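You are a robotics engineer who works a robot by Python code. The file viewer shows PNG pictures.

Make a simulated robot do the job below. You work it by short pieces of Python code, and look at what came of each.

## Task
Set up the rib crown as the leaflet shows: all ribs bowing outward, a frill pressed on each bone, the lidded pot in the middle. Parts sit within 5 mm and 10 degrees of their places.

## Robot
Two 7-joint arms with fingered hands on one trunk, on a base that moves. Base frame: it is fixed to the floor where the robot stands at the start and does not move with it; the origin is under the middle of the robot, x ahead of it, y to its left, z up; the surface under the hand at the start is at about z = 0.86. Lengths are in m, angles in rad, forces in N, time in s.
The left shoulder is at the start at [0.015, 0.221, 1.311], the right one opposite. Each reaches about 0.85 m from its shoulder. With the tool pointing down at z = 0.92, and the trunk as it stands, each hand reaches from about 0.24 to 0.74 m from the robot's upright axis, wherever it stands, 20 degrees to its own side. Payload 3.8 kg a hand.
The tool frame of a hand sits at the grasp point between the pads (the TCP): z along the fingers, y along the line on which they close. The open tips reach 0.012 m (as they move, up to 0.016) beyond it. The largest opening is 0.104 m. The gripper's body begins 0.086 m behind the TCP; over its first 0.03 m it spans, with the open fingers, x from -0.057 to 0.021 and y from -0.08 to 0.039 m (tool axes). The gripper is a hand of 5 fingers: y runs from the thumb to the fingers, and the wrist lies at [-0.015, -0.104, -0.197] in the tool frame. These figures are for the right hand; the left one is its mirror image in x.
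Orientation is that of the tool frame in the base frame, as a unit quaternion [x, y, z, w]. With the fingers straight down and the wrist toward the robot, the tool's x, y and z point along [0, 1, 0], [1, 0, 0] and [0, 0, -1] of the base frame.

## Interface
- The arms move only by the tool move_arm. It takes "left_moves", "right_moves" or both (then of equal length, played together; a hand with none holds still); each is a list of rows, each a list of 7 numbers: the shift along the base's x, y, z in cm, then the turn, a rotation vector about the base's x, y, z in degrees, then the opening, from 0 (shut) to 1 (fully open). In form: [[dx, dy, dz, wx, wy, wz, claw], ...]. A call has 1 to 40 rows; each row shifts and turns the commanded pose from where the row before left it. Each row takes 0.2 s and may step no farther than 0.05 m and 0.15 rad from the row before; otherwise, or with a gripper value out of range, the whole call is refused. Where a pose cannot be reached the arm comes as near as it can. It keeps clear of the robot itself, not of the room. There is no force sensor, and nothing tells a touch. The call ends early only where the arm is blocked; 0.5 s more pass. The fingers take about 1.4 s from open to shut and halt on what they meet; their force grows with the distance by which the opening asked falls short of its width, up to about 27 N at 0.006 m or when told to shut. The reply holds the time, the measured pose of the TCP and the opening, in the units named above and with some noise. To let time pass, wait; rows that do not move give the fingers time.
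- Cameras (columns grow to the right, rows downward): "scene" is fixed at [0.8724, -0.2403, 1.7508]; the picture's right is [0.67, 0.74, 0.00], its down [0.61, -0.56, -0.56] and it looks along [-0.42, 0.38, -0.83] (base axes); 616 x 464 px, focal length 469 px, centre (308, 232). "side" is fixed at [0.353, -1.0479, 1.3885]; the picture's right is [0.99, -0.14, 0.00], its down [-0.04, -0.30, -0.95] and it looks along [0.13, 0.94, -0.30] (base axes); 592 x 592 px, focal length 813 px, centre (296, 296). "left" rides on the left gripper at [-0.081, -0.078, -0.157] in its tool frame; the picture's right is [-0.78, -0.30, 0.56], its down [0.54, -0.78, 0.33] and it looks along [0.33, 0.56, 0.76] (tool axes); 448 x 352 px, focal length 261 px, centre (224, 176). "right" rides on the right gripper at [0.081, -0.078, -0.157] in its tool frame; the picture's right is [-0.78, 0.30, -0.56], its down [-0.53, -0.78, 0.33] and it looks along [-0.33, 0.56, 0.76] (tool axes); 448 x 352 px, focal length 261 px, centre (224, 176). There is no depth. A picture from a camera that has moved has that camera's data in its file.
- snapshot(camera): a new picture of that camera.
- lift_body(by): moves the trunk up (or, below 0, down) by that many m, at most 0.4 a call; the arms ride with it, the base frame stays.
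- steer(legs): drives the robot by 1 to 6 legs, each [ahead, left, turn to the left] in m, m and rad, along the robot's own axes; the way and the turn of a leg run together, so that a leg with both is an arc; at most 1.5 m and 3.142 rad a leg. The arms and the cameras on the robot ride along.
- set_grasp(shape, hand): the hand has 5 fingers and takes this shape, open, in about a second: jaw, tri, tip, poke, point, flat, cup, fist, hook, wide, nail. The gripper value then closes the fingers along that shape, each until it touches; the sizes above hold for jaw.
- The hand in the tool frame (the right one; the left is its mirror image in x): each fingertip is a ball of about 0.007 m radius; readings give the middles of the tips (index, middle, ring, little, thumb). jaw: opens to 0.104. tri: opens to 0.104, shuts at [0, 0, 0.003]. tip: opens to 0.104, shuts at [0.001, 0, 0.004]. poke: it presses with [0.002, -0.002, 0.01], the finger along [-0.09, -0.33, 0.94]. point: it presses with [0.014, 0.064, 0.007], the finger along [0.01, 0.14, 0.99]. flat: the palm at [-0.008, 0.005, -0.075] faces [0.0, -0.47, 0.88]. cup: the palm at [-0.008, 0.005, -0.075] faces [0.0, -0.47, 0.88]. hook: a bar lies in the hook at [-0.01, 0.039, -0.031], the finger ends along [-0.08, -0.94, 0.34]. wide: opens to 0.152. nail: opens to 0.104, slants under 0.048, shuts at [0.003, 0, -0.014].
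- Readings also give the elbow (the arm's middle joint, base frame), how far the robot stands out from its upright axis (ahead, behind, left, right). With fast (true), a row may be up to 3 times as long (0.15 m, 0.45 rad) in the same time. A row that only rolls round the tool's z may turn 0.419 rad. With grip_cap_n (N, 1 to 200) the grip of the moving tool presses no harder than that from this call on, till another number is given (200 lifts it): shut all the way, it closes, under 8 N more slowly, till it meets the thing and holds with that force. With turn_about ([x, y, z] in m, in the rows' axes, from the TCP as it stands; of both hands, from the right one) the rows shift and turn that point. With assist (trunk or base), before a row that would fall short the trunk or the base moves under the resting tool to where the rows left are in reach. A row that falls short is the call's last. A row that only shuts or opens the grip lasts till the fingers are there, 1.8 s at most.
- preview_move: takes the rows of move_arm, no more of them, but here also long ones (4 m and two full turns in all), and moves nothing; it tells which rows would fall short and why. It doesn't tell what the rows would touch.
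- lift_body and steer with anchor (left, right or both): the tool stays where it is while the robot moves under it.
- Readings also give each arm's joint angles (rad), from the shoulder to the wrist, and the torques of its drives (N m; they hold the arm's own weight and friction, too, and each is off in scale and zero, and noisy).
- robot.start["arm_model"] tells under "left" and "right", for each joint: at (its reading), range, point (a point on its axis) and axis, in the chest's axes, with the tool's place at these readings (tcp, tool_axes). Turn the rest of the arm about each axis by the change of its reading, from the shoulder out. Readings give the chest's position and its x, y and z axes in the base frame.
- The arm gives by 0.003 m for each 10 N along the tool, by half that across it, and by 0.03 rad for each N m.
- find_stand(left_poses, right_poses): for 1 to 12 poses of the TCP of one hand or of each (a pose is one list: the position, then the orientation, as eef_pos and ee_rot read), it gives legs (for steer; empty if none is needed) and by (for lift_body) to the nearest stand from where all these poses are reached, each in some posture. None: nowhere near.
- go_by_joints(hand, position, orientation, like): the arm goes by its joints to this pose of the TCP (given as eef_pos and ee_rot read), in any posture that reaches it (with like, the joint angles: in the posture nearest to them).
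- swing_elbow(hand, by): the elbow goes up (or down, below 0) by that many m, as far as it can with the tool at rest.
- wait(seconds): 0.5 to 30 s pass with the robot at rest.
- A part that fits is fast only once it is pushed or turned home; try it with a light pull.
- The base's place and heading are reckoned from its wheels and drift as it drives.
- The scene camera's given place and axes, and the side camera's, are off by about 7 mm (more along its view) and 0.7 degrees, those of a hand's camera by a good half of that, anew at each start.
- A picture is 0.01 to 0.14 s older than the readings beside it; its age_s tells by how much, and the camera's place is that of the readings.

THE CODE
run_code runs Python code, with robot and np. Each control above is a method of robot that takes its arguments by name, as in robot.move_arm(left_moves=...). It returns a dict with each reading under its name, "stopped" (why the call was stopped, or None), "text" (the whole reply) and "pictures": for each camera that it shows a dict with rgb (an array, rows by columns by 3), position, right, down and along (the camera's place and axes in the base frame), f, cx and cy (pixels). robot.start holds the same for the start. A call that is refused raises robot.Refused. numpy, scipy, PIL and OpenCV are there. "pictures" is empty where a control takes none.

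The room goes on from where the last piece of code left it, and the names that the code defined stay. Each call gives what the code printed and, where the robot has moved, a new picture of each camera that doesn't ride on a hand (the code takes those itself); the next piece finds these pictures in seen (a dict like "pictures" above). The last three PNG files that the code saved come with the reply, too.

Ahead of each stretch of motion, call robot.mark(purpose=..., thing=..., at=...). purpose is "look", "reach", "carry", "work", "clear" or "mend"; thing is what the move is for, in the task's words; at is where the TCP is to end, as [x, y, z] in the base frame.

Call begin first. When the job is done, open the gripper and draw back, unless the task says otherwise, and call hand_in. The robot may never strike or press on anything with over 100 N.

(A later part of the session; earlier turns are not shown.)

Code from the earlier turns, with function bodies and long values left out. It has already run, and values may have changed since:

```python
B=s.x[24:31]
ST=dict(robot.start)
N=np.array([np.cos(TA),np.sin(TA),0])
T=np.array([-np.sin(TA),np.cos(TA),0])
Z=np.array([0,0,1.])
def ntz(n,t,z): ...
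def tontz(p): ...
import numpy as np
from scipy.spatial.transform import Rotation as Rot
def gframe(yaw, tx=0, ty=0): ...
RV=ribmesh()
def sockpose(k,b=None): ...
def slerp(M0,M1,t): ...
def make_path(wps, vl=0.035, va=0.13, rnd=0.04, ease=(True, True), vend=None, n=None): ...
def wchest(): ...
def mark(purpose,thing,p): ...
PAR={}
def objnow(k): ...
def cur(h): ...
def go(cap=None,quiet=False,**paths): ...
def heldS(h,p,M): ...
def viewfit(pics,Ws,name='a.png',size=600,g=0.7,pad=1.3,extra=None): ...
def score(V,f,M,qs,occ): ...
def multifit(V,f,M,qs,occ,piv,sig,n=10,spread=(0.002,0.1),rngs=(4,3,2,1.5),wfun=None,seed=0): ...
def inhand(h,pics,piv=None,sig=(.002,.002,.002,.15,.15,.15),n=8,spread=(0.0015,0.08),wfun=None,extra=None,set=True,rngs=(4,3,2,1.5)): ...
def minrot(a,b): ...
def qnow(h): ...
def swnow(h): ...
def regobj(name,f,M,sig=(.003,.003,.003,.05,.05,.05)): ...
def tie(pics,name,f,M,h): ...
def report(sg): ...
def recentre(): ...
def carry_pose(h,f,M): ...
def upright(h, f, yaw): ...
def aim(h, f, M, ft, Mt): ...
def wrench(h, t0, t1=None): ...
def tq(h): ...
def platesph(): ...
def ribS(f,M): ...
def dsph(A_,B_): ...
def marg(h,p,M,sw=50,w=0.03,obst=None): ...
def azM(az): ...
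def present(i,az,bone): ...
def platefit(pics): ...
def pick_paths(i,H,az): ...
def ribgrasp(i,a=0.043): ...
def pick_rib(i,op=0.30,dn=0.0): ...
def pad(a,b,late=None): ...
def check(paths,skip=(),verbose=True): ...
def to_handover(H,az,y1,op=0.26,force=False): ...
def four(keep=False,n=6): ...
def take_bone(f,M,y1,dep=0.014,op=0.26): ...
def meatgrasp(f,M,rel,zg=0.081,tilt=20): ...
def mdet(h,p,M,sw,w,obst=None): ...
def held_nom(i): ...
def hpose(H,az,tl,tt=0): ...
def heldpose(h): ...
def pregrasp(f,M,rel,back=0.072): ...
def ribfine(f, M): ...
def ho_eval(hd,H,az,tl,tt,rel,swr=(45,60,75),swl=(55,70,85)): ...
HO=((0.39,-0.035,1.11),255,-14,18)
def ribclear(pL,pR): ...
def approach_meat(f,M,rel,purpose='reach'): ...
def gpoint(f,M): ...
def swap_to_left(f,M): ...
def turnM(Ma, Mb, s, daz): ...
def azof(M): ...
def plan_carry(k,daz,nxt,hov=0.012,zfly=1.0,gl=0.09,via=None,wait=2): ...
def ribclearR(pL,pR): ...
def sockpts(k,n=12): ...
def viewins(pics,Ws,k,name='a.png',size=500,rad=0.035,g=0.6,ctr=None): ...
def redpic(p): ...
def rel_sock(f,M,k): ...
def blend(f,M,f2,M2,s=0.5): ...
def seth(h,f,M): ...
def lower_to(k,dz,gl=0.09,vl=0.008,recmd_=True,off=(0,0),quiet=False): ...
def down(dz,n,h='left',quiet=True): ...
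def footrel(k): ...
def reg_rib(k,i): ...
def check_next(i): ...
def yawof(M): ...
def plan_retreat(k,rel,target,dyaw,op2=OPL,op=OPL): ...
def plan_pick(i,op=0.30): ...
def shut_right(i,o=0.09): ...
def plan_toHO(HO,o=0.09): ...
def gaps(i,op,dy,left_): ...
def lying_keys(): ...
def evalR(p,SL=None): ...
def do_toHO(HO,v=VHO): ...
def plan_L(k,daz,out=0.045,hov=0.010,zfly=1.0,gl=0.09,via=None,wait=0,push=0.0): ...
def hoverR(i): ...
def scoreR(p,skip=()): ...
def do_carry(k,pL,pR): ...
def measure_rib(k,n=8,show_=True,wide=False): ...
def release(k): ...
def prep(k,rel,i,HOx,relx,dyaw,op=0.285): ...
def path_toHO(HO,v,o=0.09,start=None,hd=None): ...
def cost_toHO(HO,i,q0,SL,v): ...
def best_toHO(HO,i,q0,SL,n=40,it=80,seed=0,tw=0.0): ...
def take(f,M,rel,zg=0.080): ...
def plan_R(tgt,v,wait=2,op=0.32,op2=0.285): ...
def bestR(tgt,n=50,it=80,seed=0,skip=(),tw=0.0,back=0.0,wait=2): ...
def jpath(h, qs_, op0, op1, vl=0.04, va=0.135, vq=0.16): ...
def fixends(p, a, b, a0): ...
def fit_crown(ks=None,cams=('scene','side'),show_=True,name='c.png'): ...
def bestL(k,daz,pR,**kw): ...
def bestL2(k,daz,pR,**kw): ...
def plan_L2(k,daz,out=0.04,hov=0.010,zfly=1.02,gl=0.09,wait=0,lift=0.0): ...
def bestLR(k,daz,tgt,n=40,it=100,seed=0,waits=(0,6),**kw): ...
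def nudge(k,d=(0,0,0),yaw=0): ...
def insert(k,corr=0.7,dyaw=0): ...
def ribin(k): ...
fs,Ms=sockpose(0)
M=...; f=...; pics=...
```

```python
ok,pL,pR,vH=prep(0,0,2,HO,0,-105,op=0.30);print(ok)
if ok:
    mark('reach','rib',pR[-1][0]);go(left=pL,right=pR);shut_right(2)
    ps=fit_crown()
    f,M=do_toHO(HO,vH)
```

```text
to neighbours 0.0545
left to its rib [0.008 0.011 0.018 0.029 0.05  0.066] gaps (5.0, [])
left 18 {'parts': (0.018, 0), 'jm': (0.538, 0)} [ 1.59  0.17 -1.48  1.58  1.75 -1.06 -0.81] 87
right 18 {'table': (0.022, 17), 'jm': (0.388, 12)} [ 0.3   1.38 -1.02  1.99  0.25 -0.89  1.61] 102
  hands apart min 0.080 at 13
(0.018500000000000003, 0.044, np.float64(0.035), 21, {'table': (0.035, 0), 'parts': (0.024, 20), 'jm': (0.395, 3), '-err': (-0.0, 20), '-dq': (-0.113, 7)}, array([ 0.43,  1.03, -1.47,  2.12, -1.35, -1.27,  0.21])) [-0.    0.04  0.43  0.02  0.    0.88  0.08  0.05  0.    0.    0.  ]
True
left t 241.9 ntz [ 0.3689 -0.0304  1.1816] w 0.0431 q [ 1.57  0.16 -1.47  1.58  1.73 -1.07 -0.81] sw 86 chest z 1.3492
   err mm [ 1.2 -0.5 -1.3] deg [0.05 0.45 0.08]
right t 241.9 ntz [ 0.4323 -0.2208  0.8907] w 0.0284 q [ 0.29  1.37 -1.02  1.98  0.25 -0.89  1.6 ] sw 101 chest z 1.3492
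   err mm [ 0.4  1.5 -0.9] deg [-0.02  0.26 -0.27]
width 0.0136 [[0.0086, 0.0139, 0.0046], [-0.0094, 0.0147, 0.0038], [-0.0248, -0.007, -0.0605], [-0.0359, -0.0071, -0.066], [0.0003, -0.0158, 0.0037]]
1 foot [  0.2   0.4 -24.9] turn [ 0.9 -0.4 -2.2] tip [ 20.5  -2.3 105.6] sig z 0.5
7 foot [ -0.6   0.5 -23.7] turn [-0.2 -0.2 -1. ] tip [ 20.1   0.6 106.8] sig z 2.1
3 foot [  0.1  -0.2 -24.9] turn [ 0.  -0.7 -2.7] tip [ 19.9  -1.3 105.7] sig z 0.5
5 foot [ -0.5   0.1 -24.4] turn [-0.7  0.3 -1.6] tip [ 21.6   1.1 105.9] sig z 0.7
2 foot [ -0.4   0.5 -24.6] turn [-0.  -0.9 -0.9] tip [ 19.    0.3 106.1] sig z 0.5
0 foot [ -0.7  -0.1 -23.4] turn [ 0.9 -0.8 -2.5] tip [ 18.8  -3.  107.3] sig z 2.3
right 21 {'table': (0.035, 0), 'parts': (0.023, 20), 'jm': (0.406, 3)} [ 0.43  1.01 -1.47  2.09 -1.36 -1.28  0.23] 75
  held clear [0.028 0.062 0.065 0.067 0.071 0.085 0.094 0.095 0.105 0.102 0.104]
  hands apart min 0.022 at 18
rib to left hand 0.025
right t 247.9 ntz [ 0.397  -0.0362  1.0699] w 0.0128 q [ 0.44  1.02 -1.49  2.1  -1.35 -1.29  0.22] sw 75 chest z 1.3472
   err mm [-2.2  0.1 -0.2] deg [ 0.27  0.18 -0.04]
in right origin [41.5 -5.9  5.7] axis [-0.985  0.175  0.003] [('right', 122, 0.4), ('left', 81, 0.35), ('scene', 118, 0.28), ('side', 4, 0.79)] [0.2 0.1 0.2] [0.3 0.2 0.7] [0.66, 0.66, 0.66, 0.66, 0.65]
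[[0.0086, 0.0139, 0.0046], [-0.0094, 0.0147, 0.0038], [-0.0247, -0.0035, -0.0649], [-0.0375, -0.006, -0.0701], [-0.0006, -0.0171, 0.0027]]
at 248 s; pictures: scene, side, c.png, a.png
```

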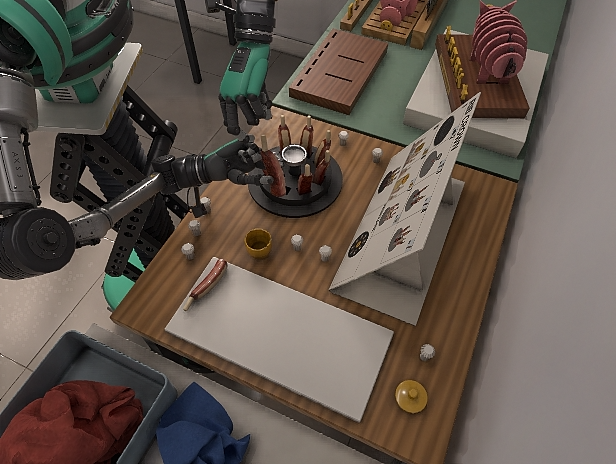

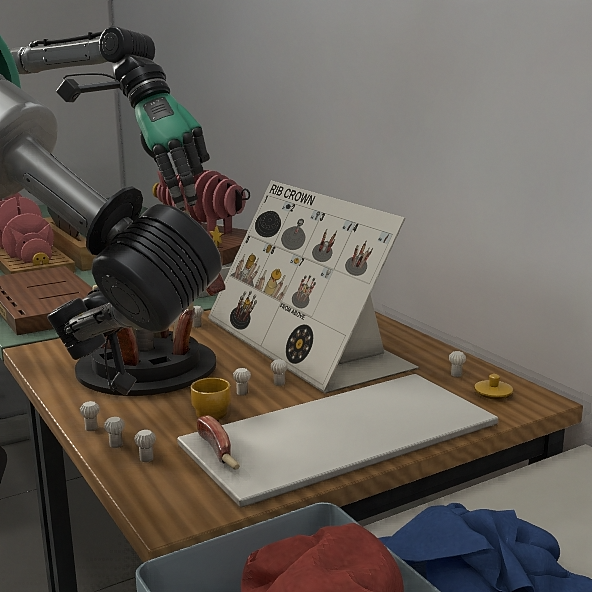

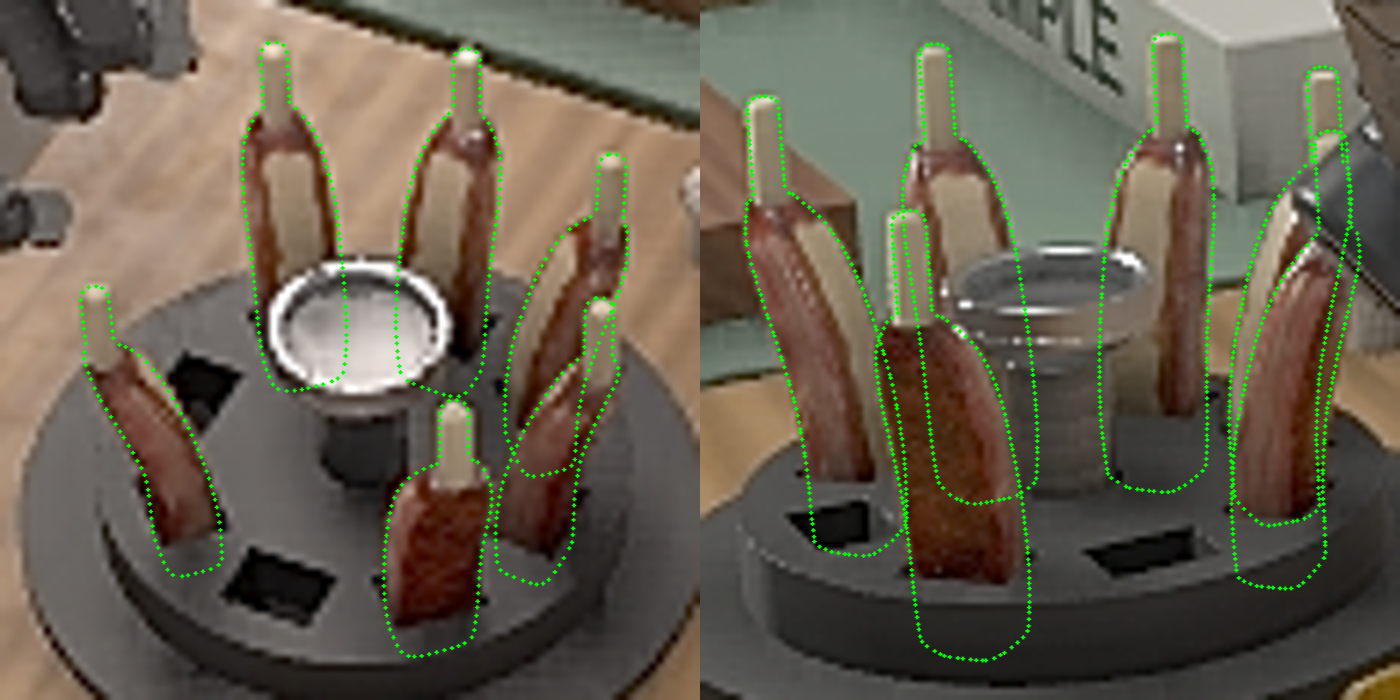

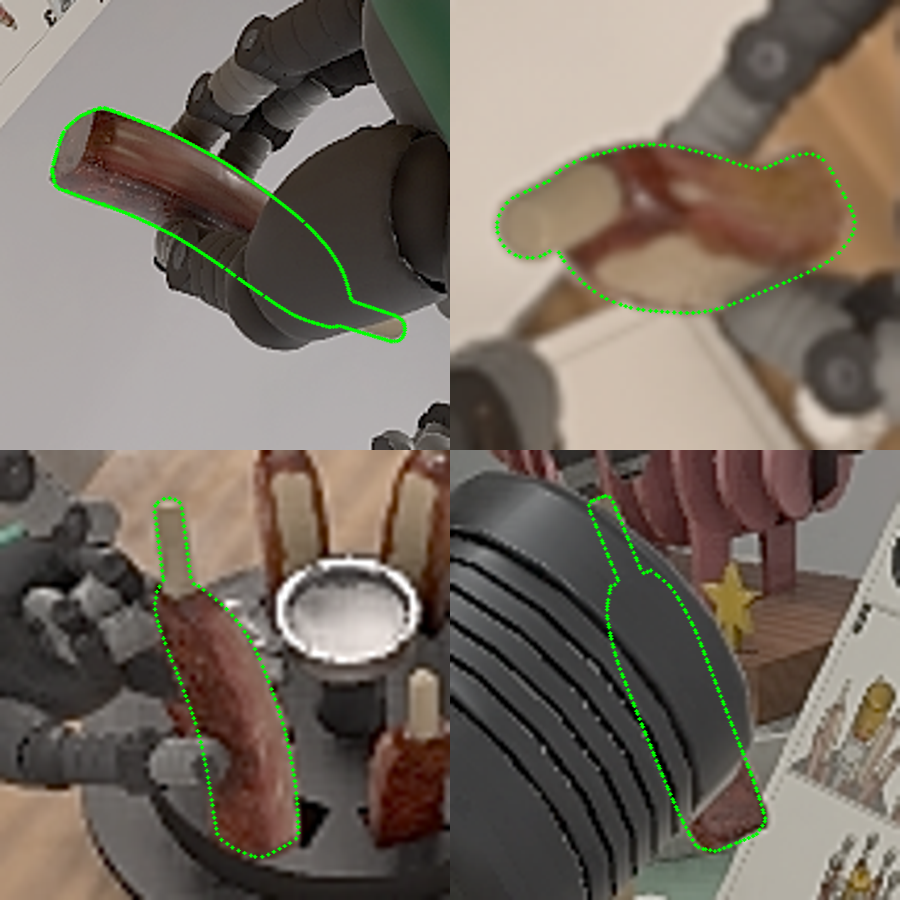

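```python
f,M=take(f,M,0,0.079)
c_,Mg_=ribgrasp(0);tg0=(c_+Z*0.042,Mg_)
ok,pL,pR=bestLR(4,-75,tg0,zfly=1.022,waits=(0,3),n=60,it=140)
```

```text
[0.0218 0.0146 0.011  0.0098 0.0061 0.0041] right 0.021
in right origin [41.4 -7.7  5.5] axis [-0.978  0.21   0.005] [('right', 125, 0.34), ('left', 53, 0.46), ('scene', 56, 0.29)] [0.2 0.1 0.2] [0.3 0.5 0.7] [0.63, 0.62, 0.55, 0.52]
grasp point [ 0.3 -3.   2. ]
width 0.0147 [[-0.0088, 0.0142, 0.0031], [0.0081, 0.0141, 0.0035], [0.0252, -0.0061, -0.0641], [0.0373, -0.0058, -0.0709], [-0.0003, -0.0142, 0.0025]]
in right origin [41.5 -6.5  6.8] axis [-0.983  0.184 -0.019] [('right', 123, 0.26), ('left', 50, 0.5), ('scene', 51, 0.18), ('side', 5, 0.32)] [0.2 0.1 0.2] [0.4 0.5 0.7] [0.65, 0.64, 0.64, 0.33]
grasp point [-0.5 -2.   1.4]
(0.017, 22, {'parts': (0.023, 1), 'jm': (0.132, 20), '-err': (-0.0, 21), '-dq': (-0.11, 18)}, array([ 0.18,  1.57, -1.07,  2.38,  0.08, -1.07,  1.87])) 0.015 [ 0.111 -0.02   0.018  0.299  0.01   0.07   0.6    0.048  0.   ]
left 18 {'parts': (0.034, 17), 'jm': (0.35, 12)} [ 1.38  0.32 -1.75  1.68  1.59 -1.51 -2.1 ] 90
  held clear [0.107 0.122 0.098 0.059 0.051 0.03  0.046 0.02  0.007]
right 22 {'parts': (0.023, 1), 'jm': (0.132, 20)} [ 0.18  1.57 -1.07  2.38  0.08 -1.07  1.87] 108
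  hands apart min 0.002 at 0
True [0.005 0.014 0.027 0.015 0.016 0.032 0.062 0.092 0.113 0.135 0.163 0.163 0.164 0.16 ]
at 252 s; pictures: scene, side, a.png
```

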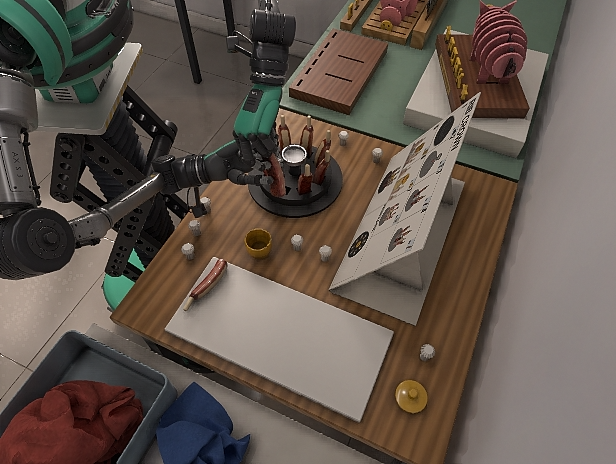

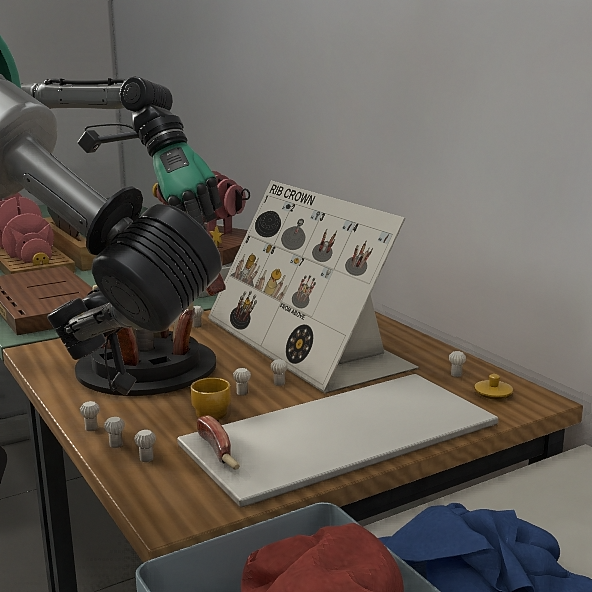

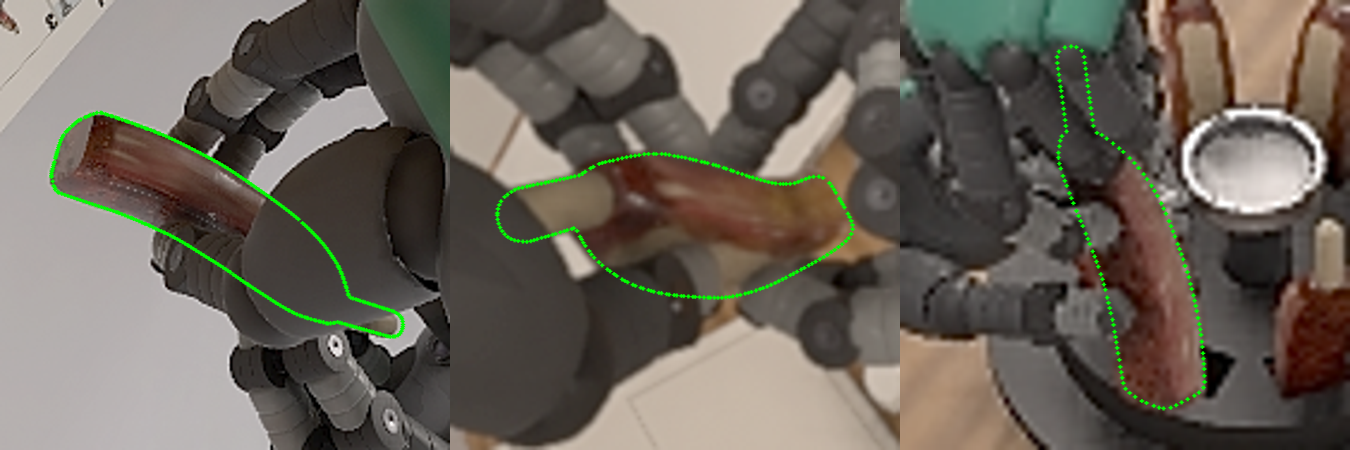

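```python
do_carry(4,pL,pR);f,M,pics=measure_rib(4,12,wide=True)
```

```text
0.0147 [[-0.0085, 0.014, 0.0041], [0.0098, 0.0138, 0.0022], [0.025, -0.0051, -0.0665], [0.0369, -0.0061, -0.0716], [-0.0003, -0.0142, 0.0025]]
left t 257.9 ntz [0.2811 0.1288 0.9896] w 0.0147 q [ 1.39  0.33 -1.76  1.7   1.6  -1.5  -2.1 ] sw 91 chest z 1.3457
   err mm [1.4 1.  1.7] deg [-0.14 -0.22  0.11]
right t 257.9 ntz [ 0.3286 -0.2051  0.9333] w 0.0305 q [ 0.16  1.58 -1.05  2.39  0.09 -1.08  1.87] sw 108 chest z 1.3457
   err mm [-1.6  1.  -0.3] deg [-0.02  0.26 -0.02]
0.0147 [[-0.0087, 0.0131, 0.0029], [0.0096, 0.0127, 0.0024], [0.025, -0.0051, -0.0665], [0.0369, -0.0061, -0.0716], [0.002, -0.0144, 0.0019]]
in left origin [ 1.7 18.  82. ] axis [ 0.018 -0.352 -0.936] [('left', 91, 0.29), ('scene', 58, 0.26), ('side', 57, 0.24)] [0.2 0.4 0.3] [0.4 0.2 1.1] [0.63, 0.63, 0.62, 0.62, 0.62]
in left origin [ 0.5 18.7 81.9] axis [ 0.039 -0.356 -0.934] [('left', 94, 0.37), ('scene', 56, 0.14), ('side', 66, 0.27)] [0.2 0.4 0.4] [0.4 0.2 1.2] [0.62, 0.61, 0.61, 0.56, 0.56]
foot rel socket (out,tan,up) mm [ 0.8 -0.2 10.2] turn deg [-1.9  0.4  6.5]
foot rel socket (out,tan,up) mm [ 1.5 -1.3 10. ] turn deg [-3.1 -0.   1.1]
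at 258 s; pictures: scene, side, a.png
```

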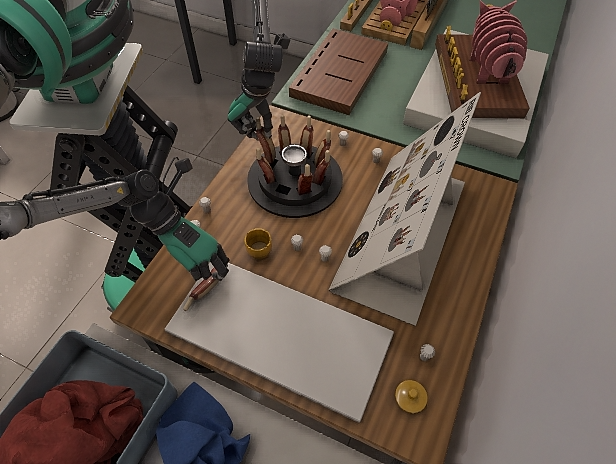

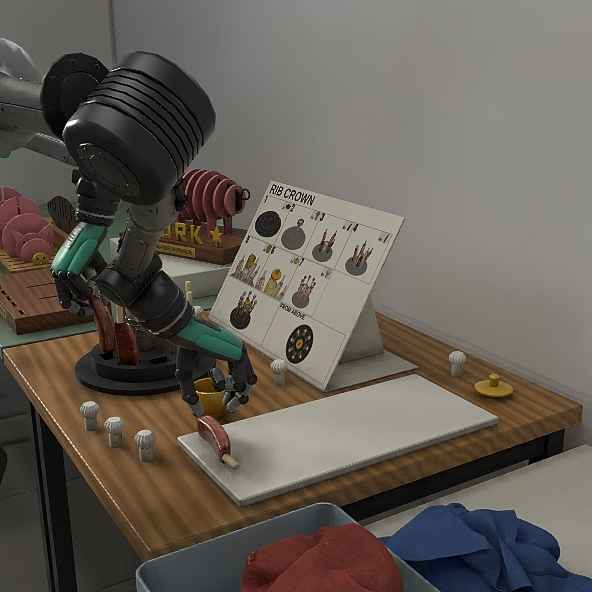

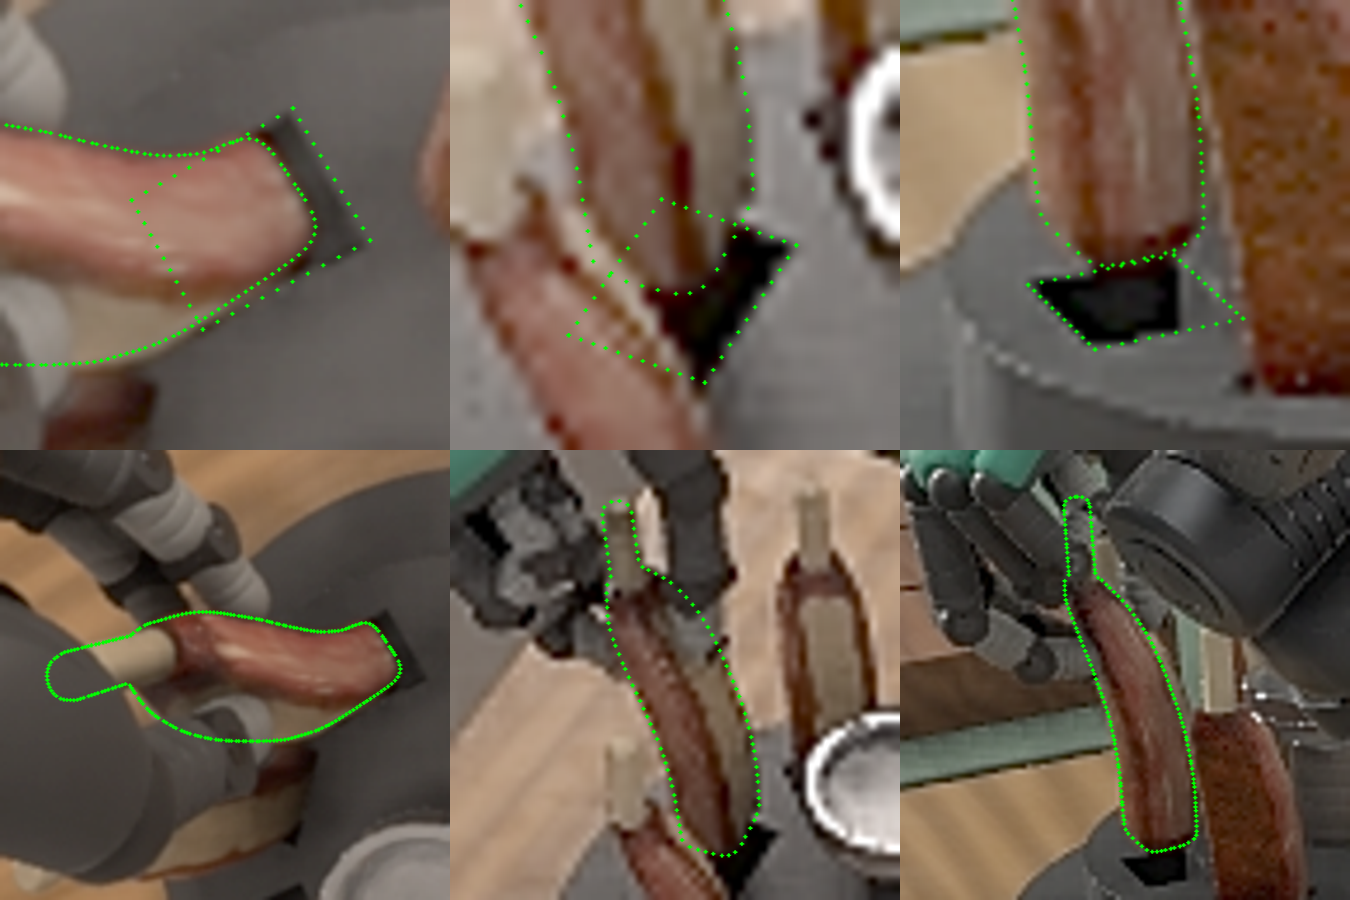

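```python
nudge(4,(0,0,0),-3)
lower_to(4,0.004);print(footrel(4))
if insert(4,0.6):
    release(4);check_next(0)
else: f,M,pics=measure_rib(4)
```

```text
left t 258.8 ntz [0.2809 0.1311 0.983 ] w 0.0147 q [ 1.38  0.35 -1.75  1.69  1.61 -1.49 -2.16] sw 90 chest z 1.3457
   err mm [-1.7 -0.8 -0.5] deg [ 0.06  0.25 -0.11]
[2.1 0.7 3.5]
[ 1.6  0.4 -4.7] (array([-1.3,  0.4, -0.1]), array([-0.14, -0.27, -0.02]))
[  1.2   0.8 -26. ] (array([-2.8,  2.6, -7.5]), array([-0.66, -0.93,  0.01])) [[-0.0063, 0.0125, 0.0028], [0.0084, 0.013, 0.0016], [0.025, -0.0051, -0.0665], [0.0369, -0.0061, -0.0716], [0.0013, -0.0146, 0.0025]]
right 261.9 93 med 0.25 | scene 261.9 44 med 0.16 | 
rib 0 moved [ 0.7  0.1 -5.3] [0.3 0.3 4.6]
at 262 s; pictures: scene, side, b.png
```

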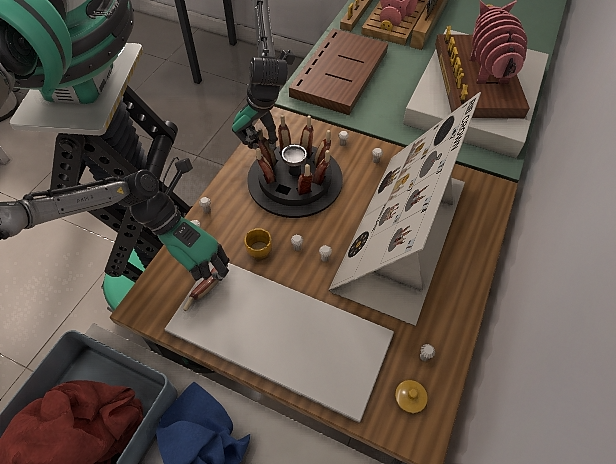

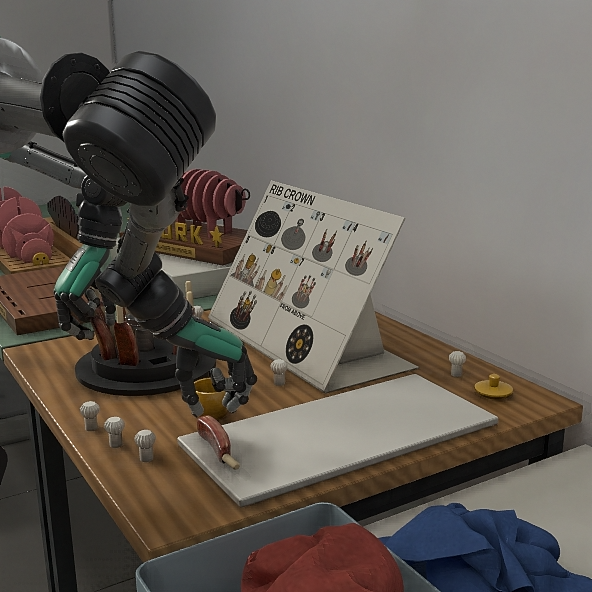

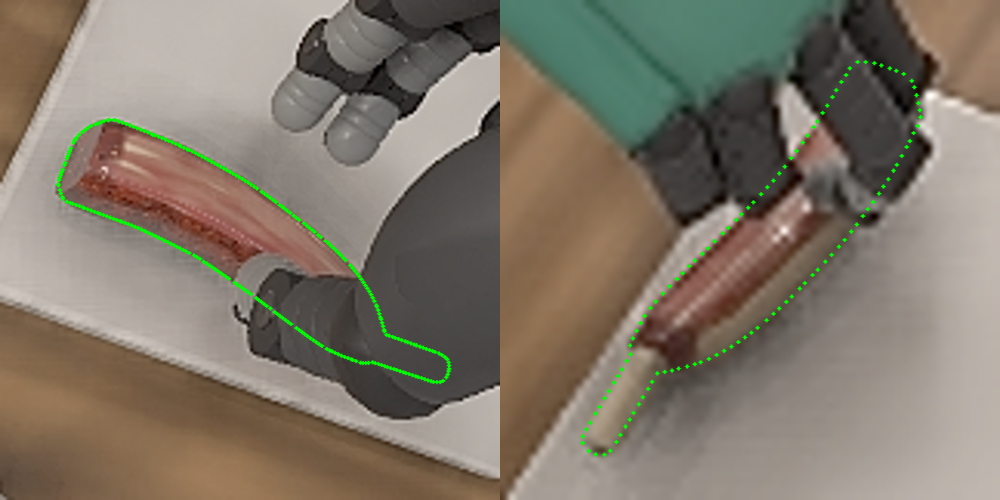

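```python
ok,pL,pR,vH=prep(4,0,0,HO,0,75,op=0.30);print(ok)
```

```text
to neighbours 0.0464
left to its rib [0.007 0.01  0.017 0.035 0.055 0.075] gaps (5.0, [])
left 15 {'parts': (0.016, 0), 'jm': (0.447, 3)} [ 1.57  0.17 -1.45  1.58  1.72 -1.08 -0.81] 85
right 15 {'table': (0.022, 14), 'jm': (0.127, 0)} [ 0.12  1.46 -1.08  2.26 -0.01 -1.05  1.88] 106
  hands apart min 0.101 at 9
(0.013499999999999996, 0.032, 0.042, 21, {'table': (0.035, 0), 'parts': (0.023, 18), 'jm': (0.144, 1), '-err': (-0.0, 20), '-dq': (-0.148, 3)}, array([ 0.41,  1.02, -1.45,  2.11, -1.36, -1.26,  0.21])) [-0.01  0.04  0.2   0.02  0.03  0.86  0.08  0.04  0.    0.    0.  ]
True
at 262 s; pictures: scene, side
```

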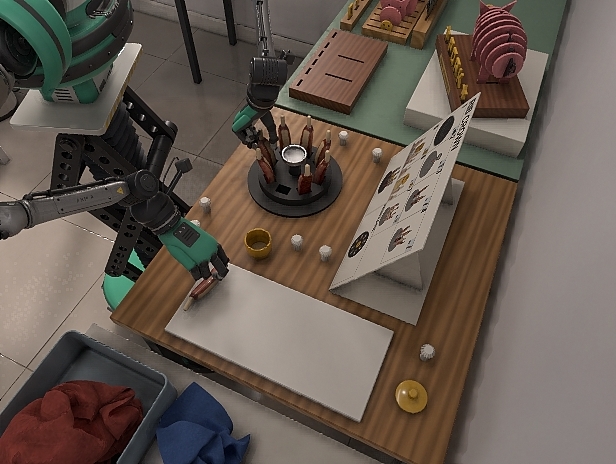

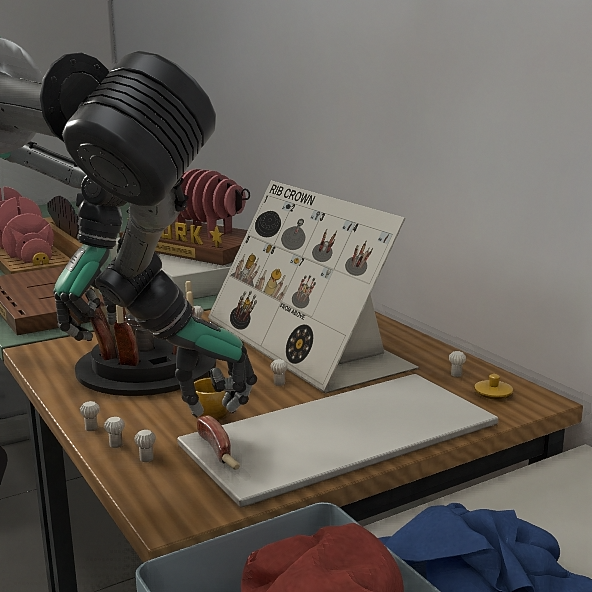

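```python
mark('reach','rib',pR[-1][0]);go(left=pL,right=pR);shut_right(0)
ps=fit_crown()
f,M=do_toHO(HO,vH)
chn=wchest();_,fp,_=objnow(('pot',0));_,fst,Mst=objnow(('stand',3));print(tontz(fp),tontz(fst),Mst[:,2],tontz(B[:3]),PAR[('shape','pot')],PAR[('shape','stand')])
for yaw in range(-60,121,20):
    a=marg('right',fp+Z*0.028,gframe(yaw),80,0.075)[0];b=marg('right',fp+Z*0.085,gframe(yaw),80,0.075)[0];c=marg('right',np.r_[B[:2],0.978],gframe(yaw),70,0.06)[0];d=marg('right',np.r_[B[:2],1.06],gframe(yaw),70,0.06)[0]
    print(yaw,np.round([a,b,c,d],2))
```

```text
left t 266.0 ntz [ 0.3645 -0.0318  1.182 ] w 0.0437 q [ 1.57  0.17 -1.47  1.6   1.72 -1.06 -0.8 ] sw 86 chest z 1.3489
   err mm [-3.2 -1.9 -0.9] deg [ 0.18 -0.07 -0.13]
right t 266.0 ntz [ 0.3296 -0.2057  0.8917] w 0.0314 q [ 0.12  1.45 -1.08  2.26 -0.02 -1.06  1.89] sw 105 chest z 1.3489
   err mm [-1.1  0.6  0.1] deg [-0.04 -0.16 -0.19]
width 0.0176 [[0.0098, 0.0162, 0.0043], [-0.0079, 0.0157, 0.0034], [-0.0245, -0.0069, -0.0608], [-0.0361, -0.0078, -0.0662], [0.0003, -0.015, 0.002]]
1 foot [  0.1  -0.2 -26. ] turn [-0.  -0.2 -0.9] tip [ 21.1  -0.5 104.4] sig z 2.2
7 foot [  0.1   0.4 -24.1] turn [-0.2 -0.6 -1.1] tip [ 20.1   0.4 106.5] sig z 0.5
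3 foot [ -0.4  -0.2 -24.7] turn [ 0.2 -0.9 -0.6] tip [ 18.7  -0.9 106.1] sig z 0.5
5 foot [ -0.2   0.  -23.8] turn [-0.7 -0.2 -1.6] tip [ 20.5   1.1 106.7] sig z 2.3
2 foot [ -0.3   0.6 -25.6] turn [-0.2 -0.5 -0.4] tip [ 20.    0.8 104.9] sig z 2.2
0 foot [ -0.7  -0.4 -24.9] turn [ 0.6 -1.  -2.4] tip [ 18.3  -2.6 105.8] sig z 0.5
4 foot [  0.2   0.2 -24.6] turn [-1.  -0.  -0.3] tip [ 21.4   2.4 105.8] sig z 0.6
right 21 {'table': (0.035, 0), 'parts': (0.022, 18), 'jm': (0.15, 1)} [ 0.41  1.02 -1.46  2.1  -1.37 -1.27  0.22] 75
  held clear [0.027 0.044 0.05  0.055 0.055 0.059 0.067 0.079 0.091 0.098 0.104]
  hands apart min 0.019 at 18
rib to left hand 0.02
right t 271.8 ntz [ 0.3973 -0.0365  1.0723] w 0.0167 q [ 0.44  1.02 -1.48  2.11 -1.36 -1.28  0.22] sw 76 chest z 1.3461
   err mm [-0.4  0.8  1.4] deg [ 0.13 -0.15  0.07]
in right origin [42.5 -4.5  2.8] axis [-0.982  0.182  0.055] [('right', 125, 0.43), ('left', 86, 0.4), ('scene', 118, 0.32), ('side', 0, 0)] [0.2 0.1 0.2] [0.3 0.2 0.7] [0.65, 0.64, 0.64, 0.64, 0.64]
[[0.0093, 0.0149, 0.0035], [-0.0094, 0.0167, 0.0039], [-0.0253, -0.0041, -0.0663], [-0.0368, -0.0065, -0.0707], [-0.001, -0.0152, 0.0018]]
[ 0.376  -0.0915  0.8611] [0.3586 0.1284 0.8742] [-0.0207  0.012   0.9997] [0.3582 0.1291 0.8964] [0.0091 0.018  0.0257 0.0414 0.0451 0.0219 0.0221 0.0269 0.0282 0.0264 0.0261] [0.0653 0.0693 0.082  0.082  0.0149 0.0147 0.0283 0.0289 0.027 ]
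-60 [ 0.09  0.09 -0.06 -0.22]
-40 [ 0.09  0.22  0.02 -0.14]
-20 [ 0.09  0.32  0.15 -0.  ]
0 [0.09 0.27 0.34 0.19]
20 [0.09 0.27 0.57 0.42]
40 [0.09 0.32 0.55 0.43]
60 [0.09 0.41 0.58 0.47]
80 [0.09 0.53 0.64 0.57]
100 [0.09 0.66 0.71 0.71]
120 [0.09 0.66 0.87 0.78]
at 272 s; pictures: scene, side, c.png, a.png
```

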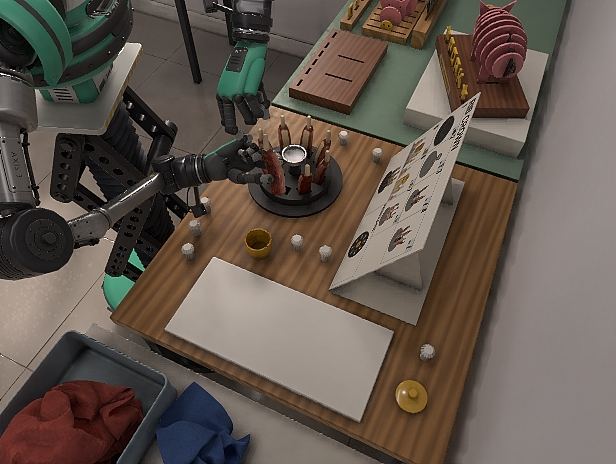

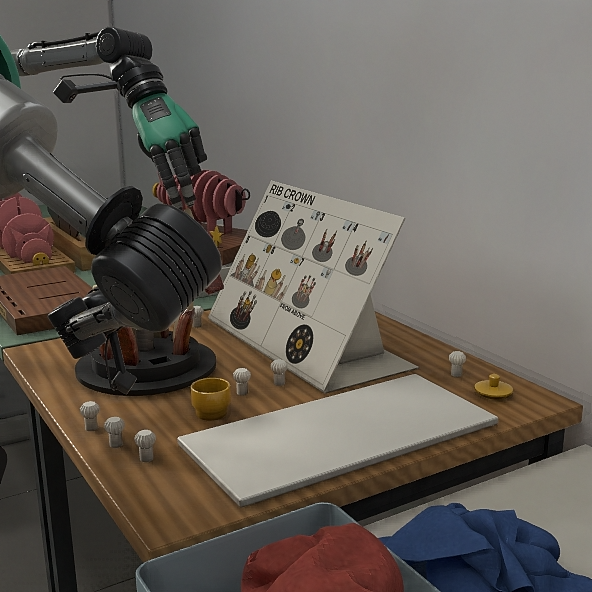

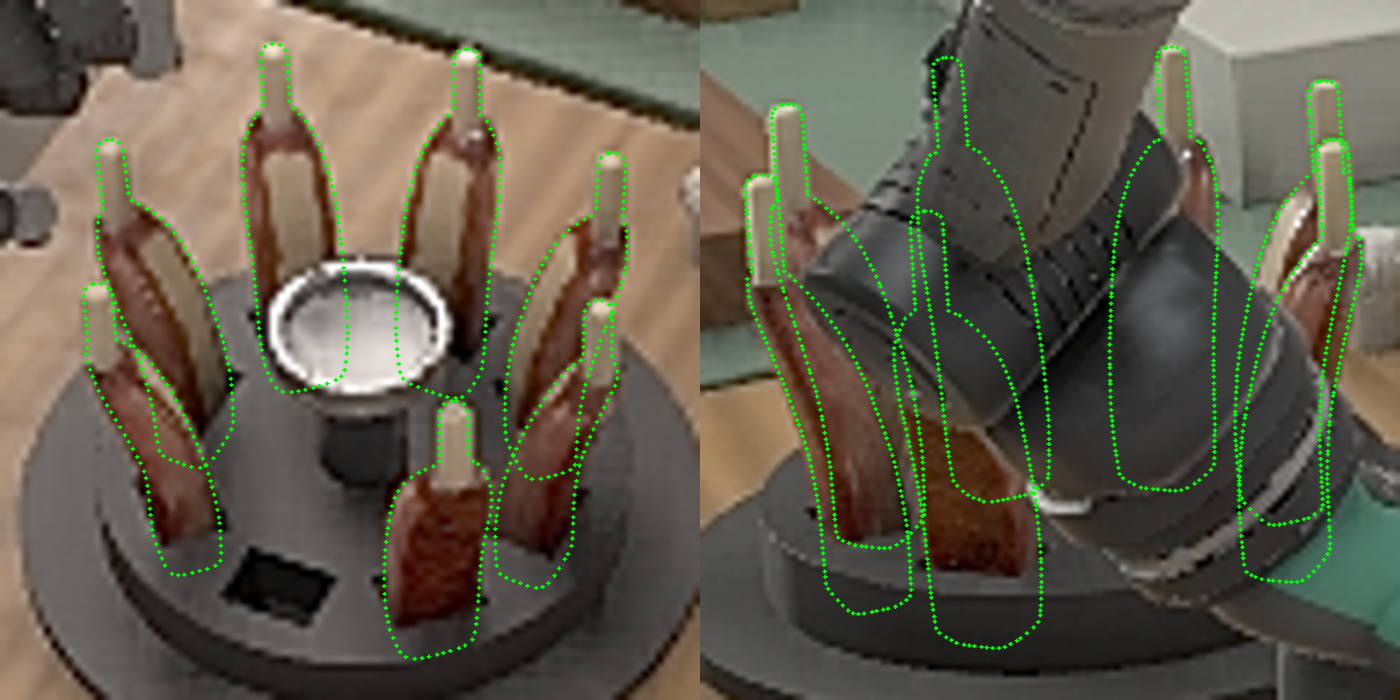

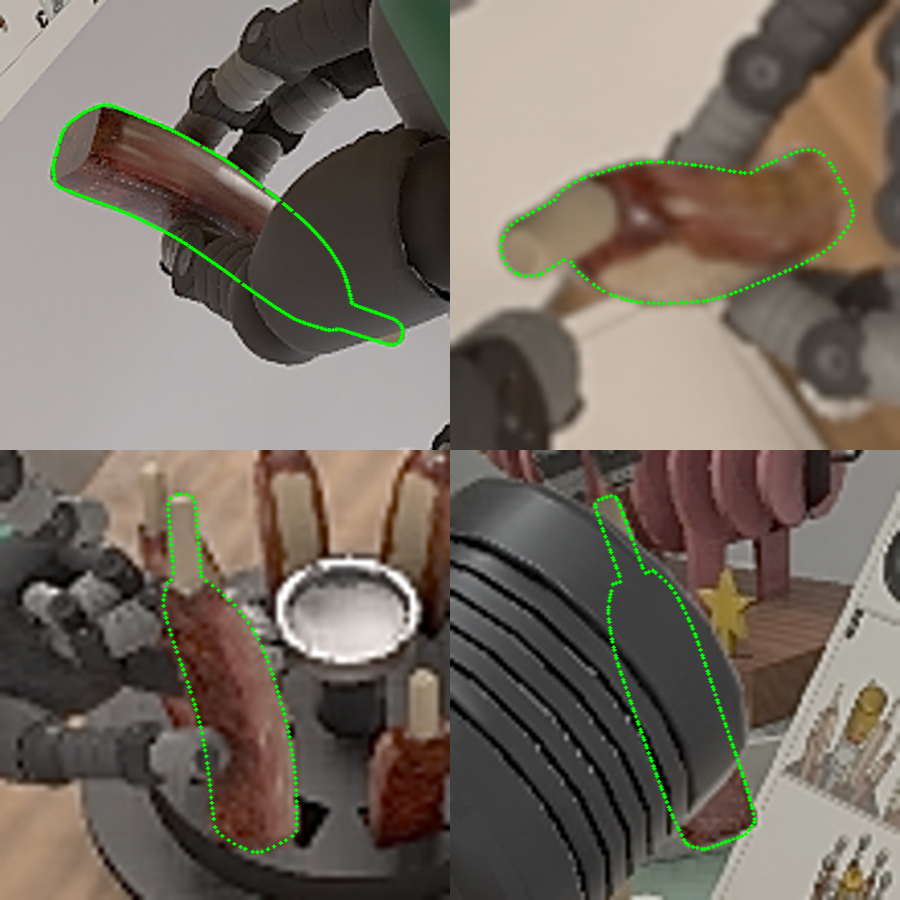

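```python
f,M=take(f,M,0,0.079)
tgP=(ntz(0.40,-0.16,0.985),gframe(55))
def plan_R(tgt,v,wait=2,op=0.32,op2=0.6):
    xr,MR,_=cur('right');hv,Mg=tgt;uh=MR[:,2]*[1,1,0];uh/=np.linalg.norm(uh);v=list(v)+[0]*4;b=xr-uh*(0.006+v[10]);E=lambda s:Rot.from_rotvec(np.array(v[7:10])*s).as_matrix()
    return [(xr,MR,op)]*wait+make_path([(xr,MR,op),(b+Z*0.006-T*0.01,slerp(MR,Mg,0.04),op),(b-T*v[0]+Z*v[1]+N*v[2],slerp(MR,Mg,v[3])@E(0.7),op),(hv*0.8+b*0.2+Z*v[4]+N*v[5]-T*0.03,slerp(MR,Mg,v[6])@E(0.7),op2),(hv,Mg,op2)],vl=0.035,va=0.14,rnd=0.015)
ok,pL,pR=bestLR(6,15,tgP,zfly=1.02,waits=(0,3),n=50,it=100)
```

```text
[0.0197 0.0129 0.0111 0.0098 0.0061 0.0041] right 0.020
in right origin [42.5 -4.7  2.8] axis [-0.981  0.185  0.048] [('right', 124, 0.39), ('left', 71, 0.45), ('scene', 56, 0.27)] [0.2 0.1 0.2] [0.3 0.5 0.7] [0.65, 0.64, 0.64, 0.51]
grasp point [-0.9  0.1  3.3]
width 0.0137 [[-0.008, 0.0135, 0.0044], [0.0073, 0.0117, 0.0031], [0.0249, -0.0074, -0.0603], [0.0358, -0.0073, -0.0665], [-0.0005, -0.0146, 0.0016]]
in right origin [42.8 -7.3  3.3] axis [-0.969  0.244  0.031] [('right', 126, 0.31), ('left', 55, 0.44), ('scene', 60, 0.27), ('side', 4, 0.07)] [0.2 0.1 0.2] [0.3 0.5 0.7] [0.67, 0.67, 0.54, 0.31]
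grasp point [-2.5 -1.6  4.1]
(0.025, 21, {'parts': (0.023, 0), 'jm': (0.198, 11), '-err': (-0.0, 20), '-dq': (-0.255, 17)}, array([ 0.65,  1.59, -1.19,  2.1 ,  1.32, -0.45, -0.05])) 0.021 [ 0.118 -0.014  0.05   0.12   0.029  0.068  0.653  0.055  1.346]
left 14 {'parts': (0.035, 13), 'jm': (0.314, 3)} [ 1.41  0.05 -1.77  1.27  1.65 -1.15 -0.71] 93
  held clear [0.107 0.121 0.112 0.056 0.044 0.021 0.007]
right 21 {'parts': (0.023, 0), 'jm': (0.198, 11)} [ 0.65  1.59 -1.19  2.1   1.32 -0.45 -0.05] 105
  hands apart min 0.001 at 0
True [0.004 0.016 0.026 0.025 0.018 0.041 0.093 0.125 0.144 0.142 0.145 0.15  0.158 0.166]
at 275 s; pictures: scene, side, a.png
```

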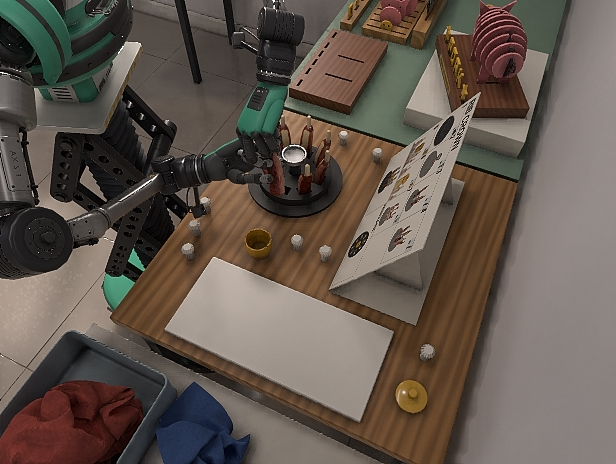

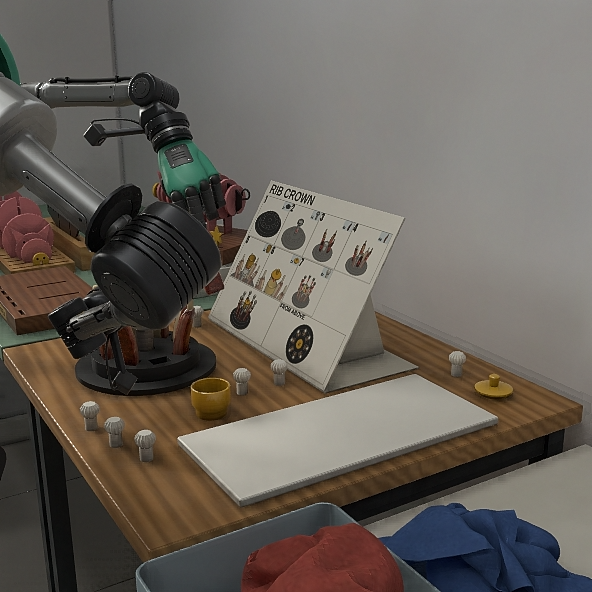

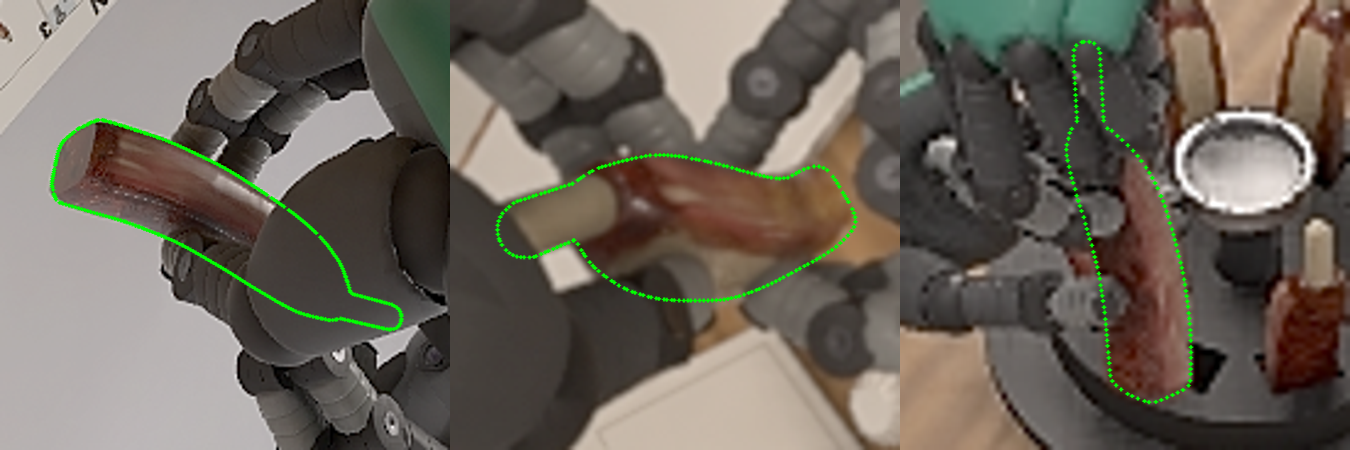

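```python
do_carry(6,pL,pR);f,M,pics=measure_rib(6,12,wide=True)
```

```text
0.0137 [[-0.0088, 0.0123, 0.0043], [0.0088, 0.012, 0.003], [0.0255, -0.004, -0.0649], [0.037, -0.005, -0.0693], [-0.0005, -0.0146, 0.0016]]
left t 280.7 ntz [0.3617 0.0496 0.9921] w 0.014 q [ 1.41  0.05 -1.76  1.27  1.65 -1.15 -0.7 ] sw 93 chest z 1.3471
   err mm [ 0.1 -0.2  1.6] deg [-0.11 -0.09  0.41]
right t 280.7 ntz [ 0.4002 -0.1604  0.9845] w 0.0618 q [ 0.6   1.6  -1.13  2.11  1.32 -0.46 -0.04] sw 105 chest z 1.3471
   err mm [ 0.2 -0.4 -0.5] deg [-0.2   0.11 -0.27]
0.014 [[-0.008, 0.0137, 0.004], [0.0088, 0.012, 0.003], [0.0255, -0.004, -0.0649], [0.037, -0.005, -0.0693], [0.0013, -0.0147, 0.0018]]
in left origin [ 0.7 17.2 83.5] axis [-0.026 -0.359 -0.933] [('left', 99, 0.26), ('scene', 21, 0.17), ('side', 97, 0.22)] [0.3 0.2 0.4] [0.2 0.4 1.3] [0.67, 0.67, 0.67, 0.67, 0.67]
in left origin [-0.9 16.8 82.9] axis [-0.007 -0.356 -0.934] [('left', 103, 0.35), ('scene', 19, 0.59), ('side', 93, 0.32)] [0.3 0.1 0.3] [0.2 0.4 1.3] [0.62, 0.62, 0.61, 0.61, 0.61]
foot rel socket (out,tan,up) mm [-1.2  1.4 12.2] turn deg [ 0.4  2.  10.6]
foot rel socket (out,tan,up) mm [-1.3 -0.2 12.9] turn deg [-0.6  2.2 11.1]
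at 281 s; pictures: scene, side, a.png
```

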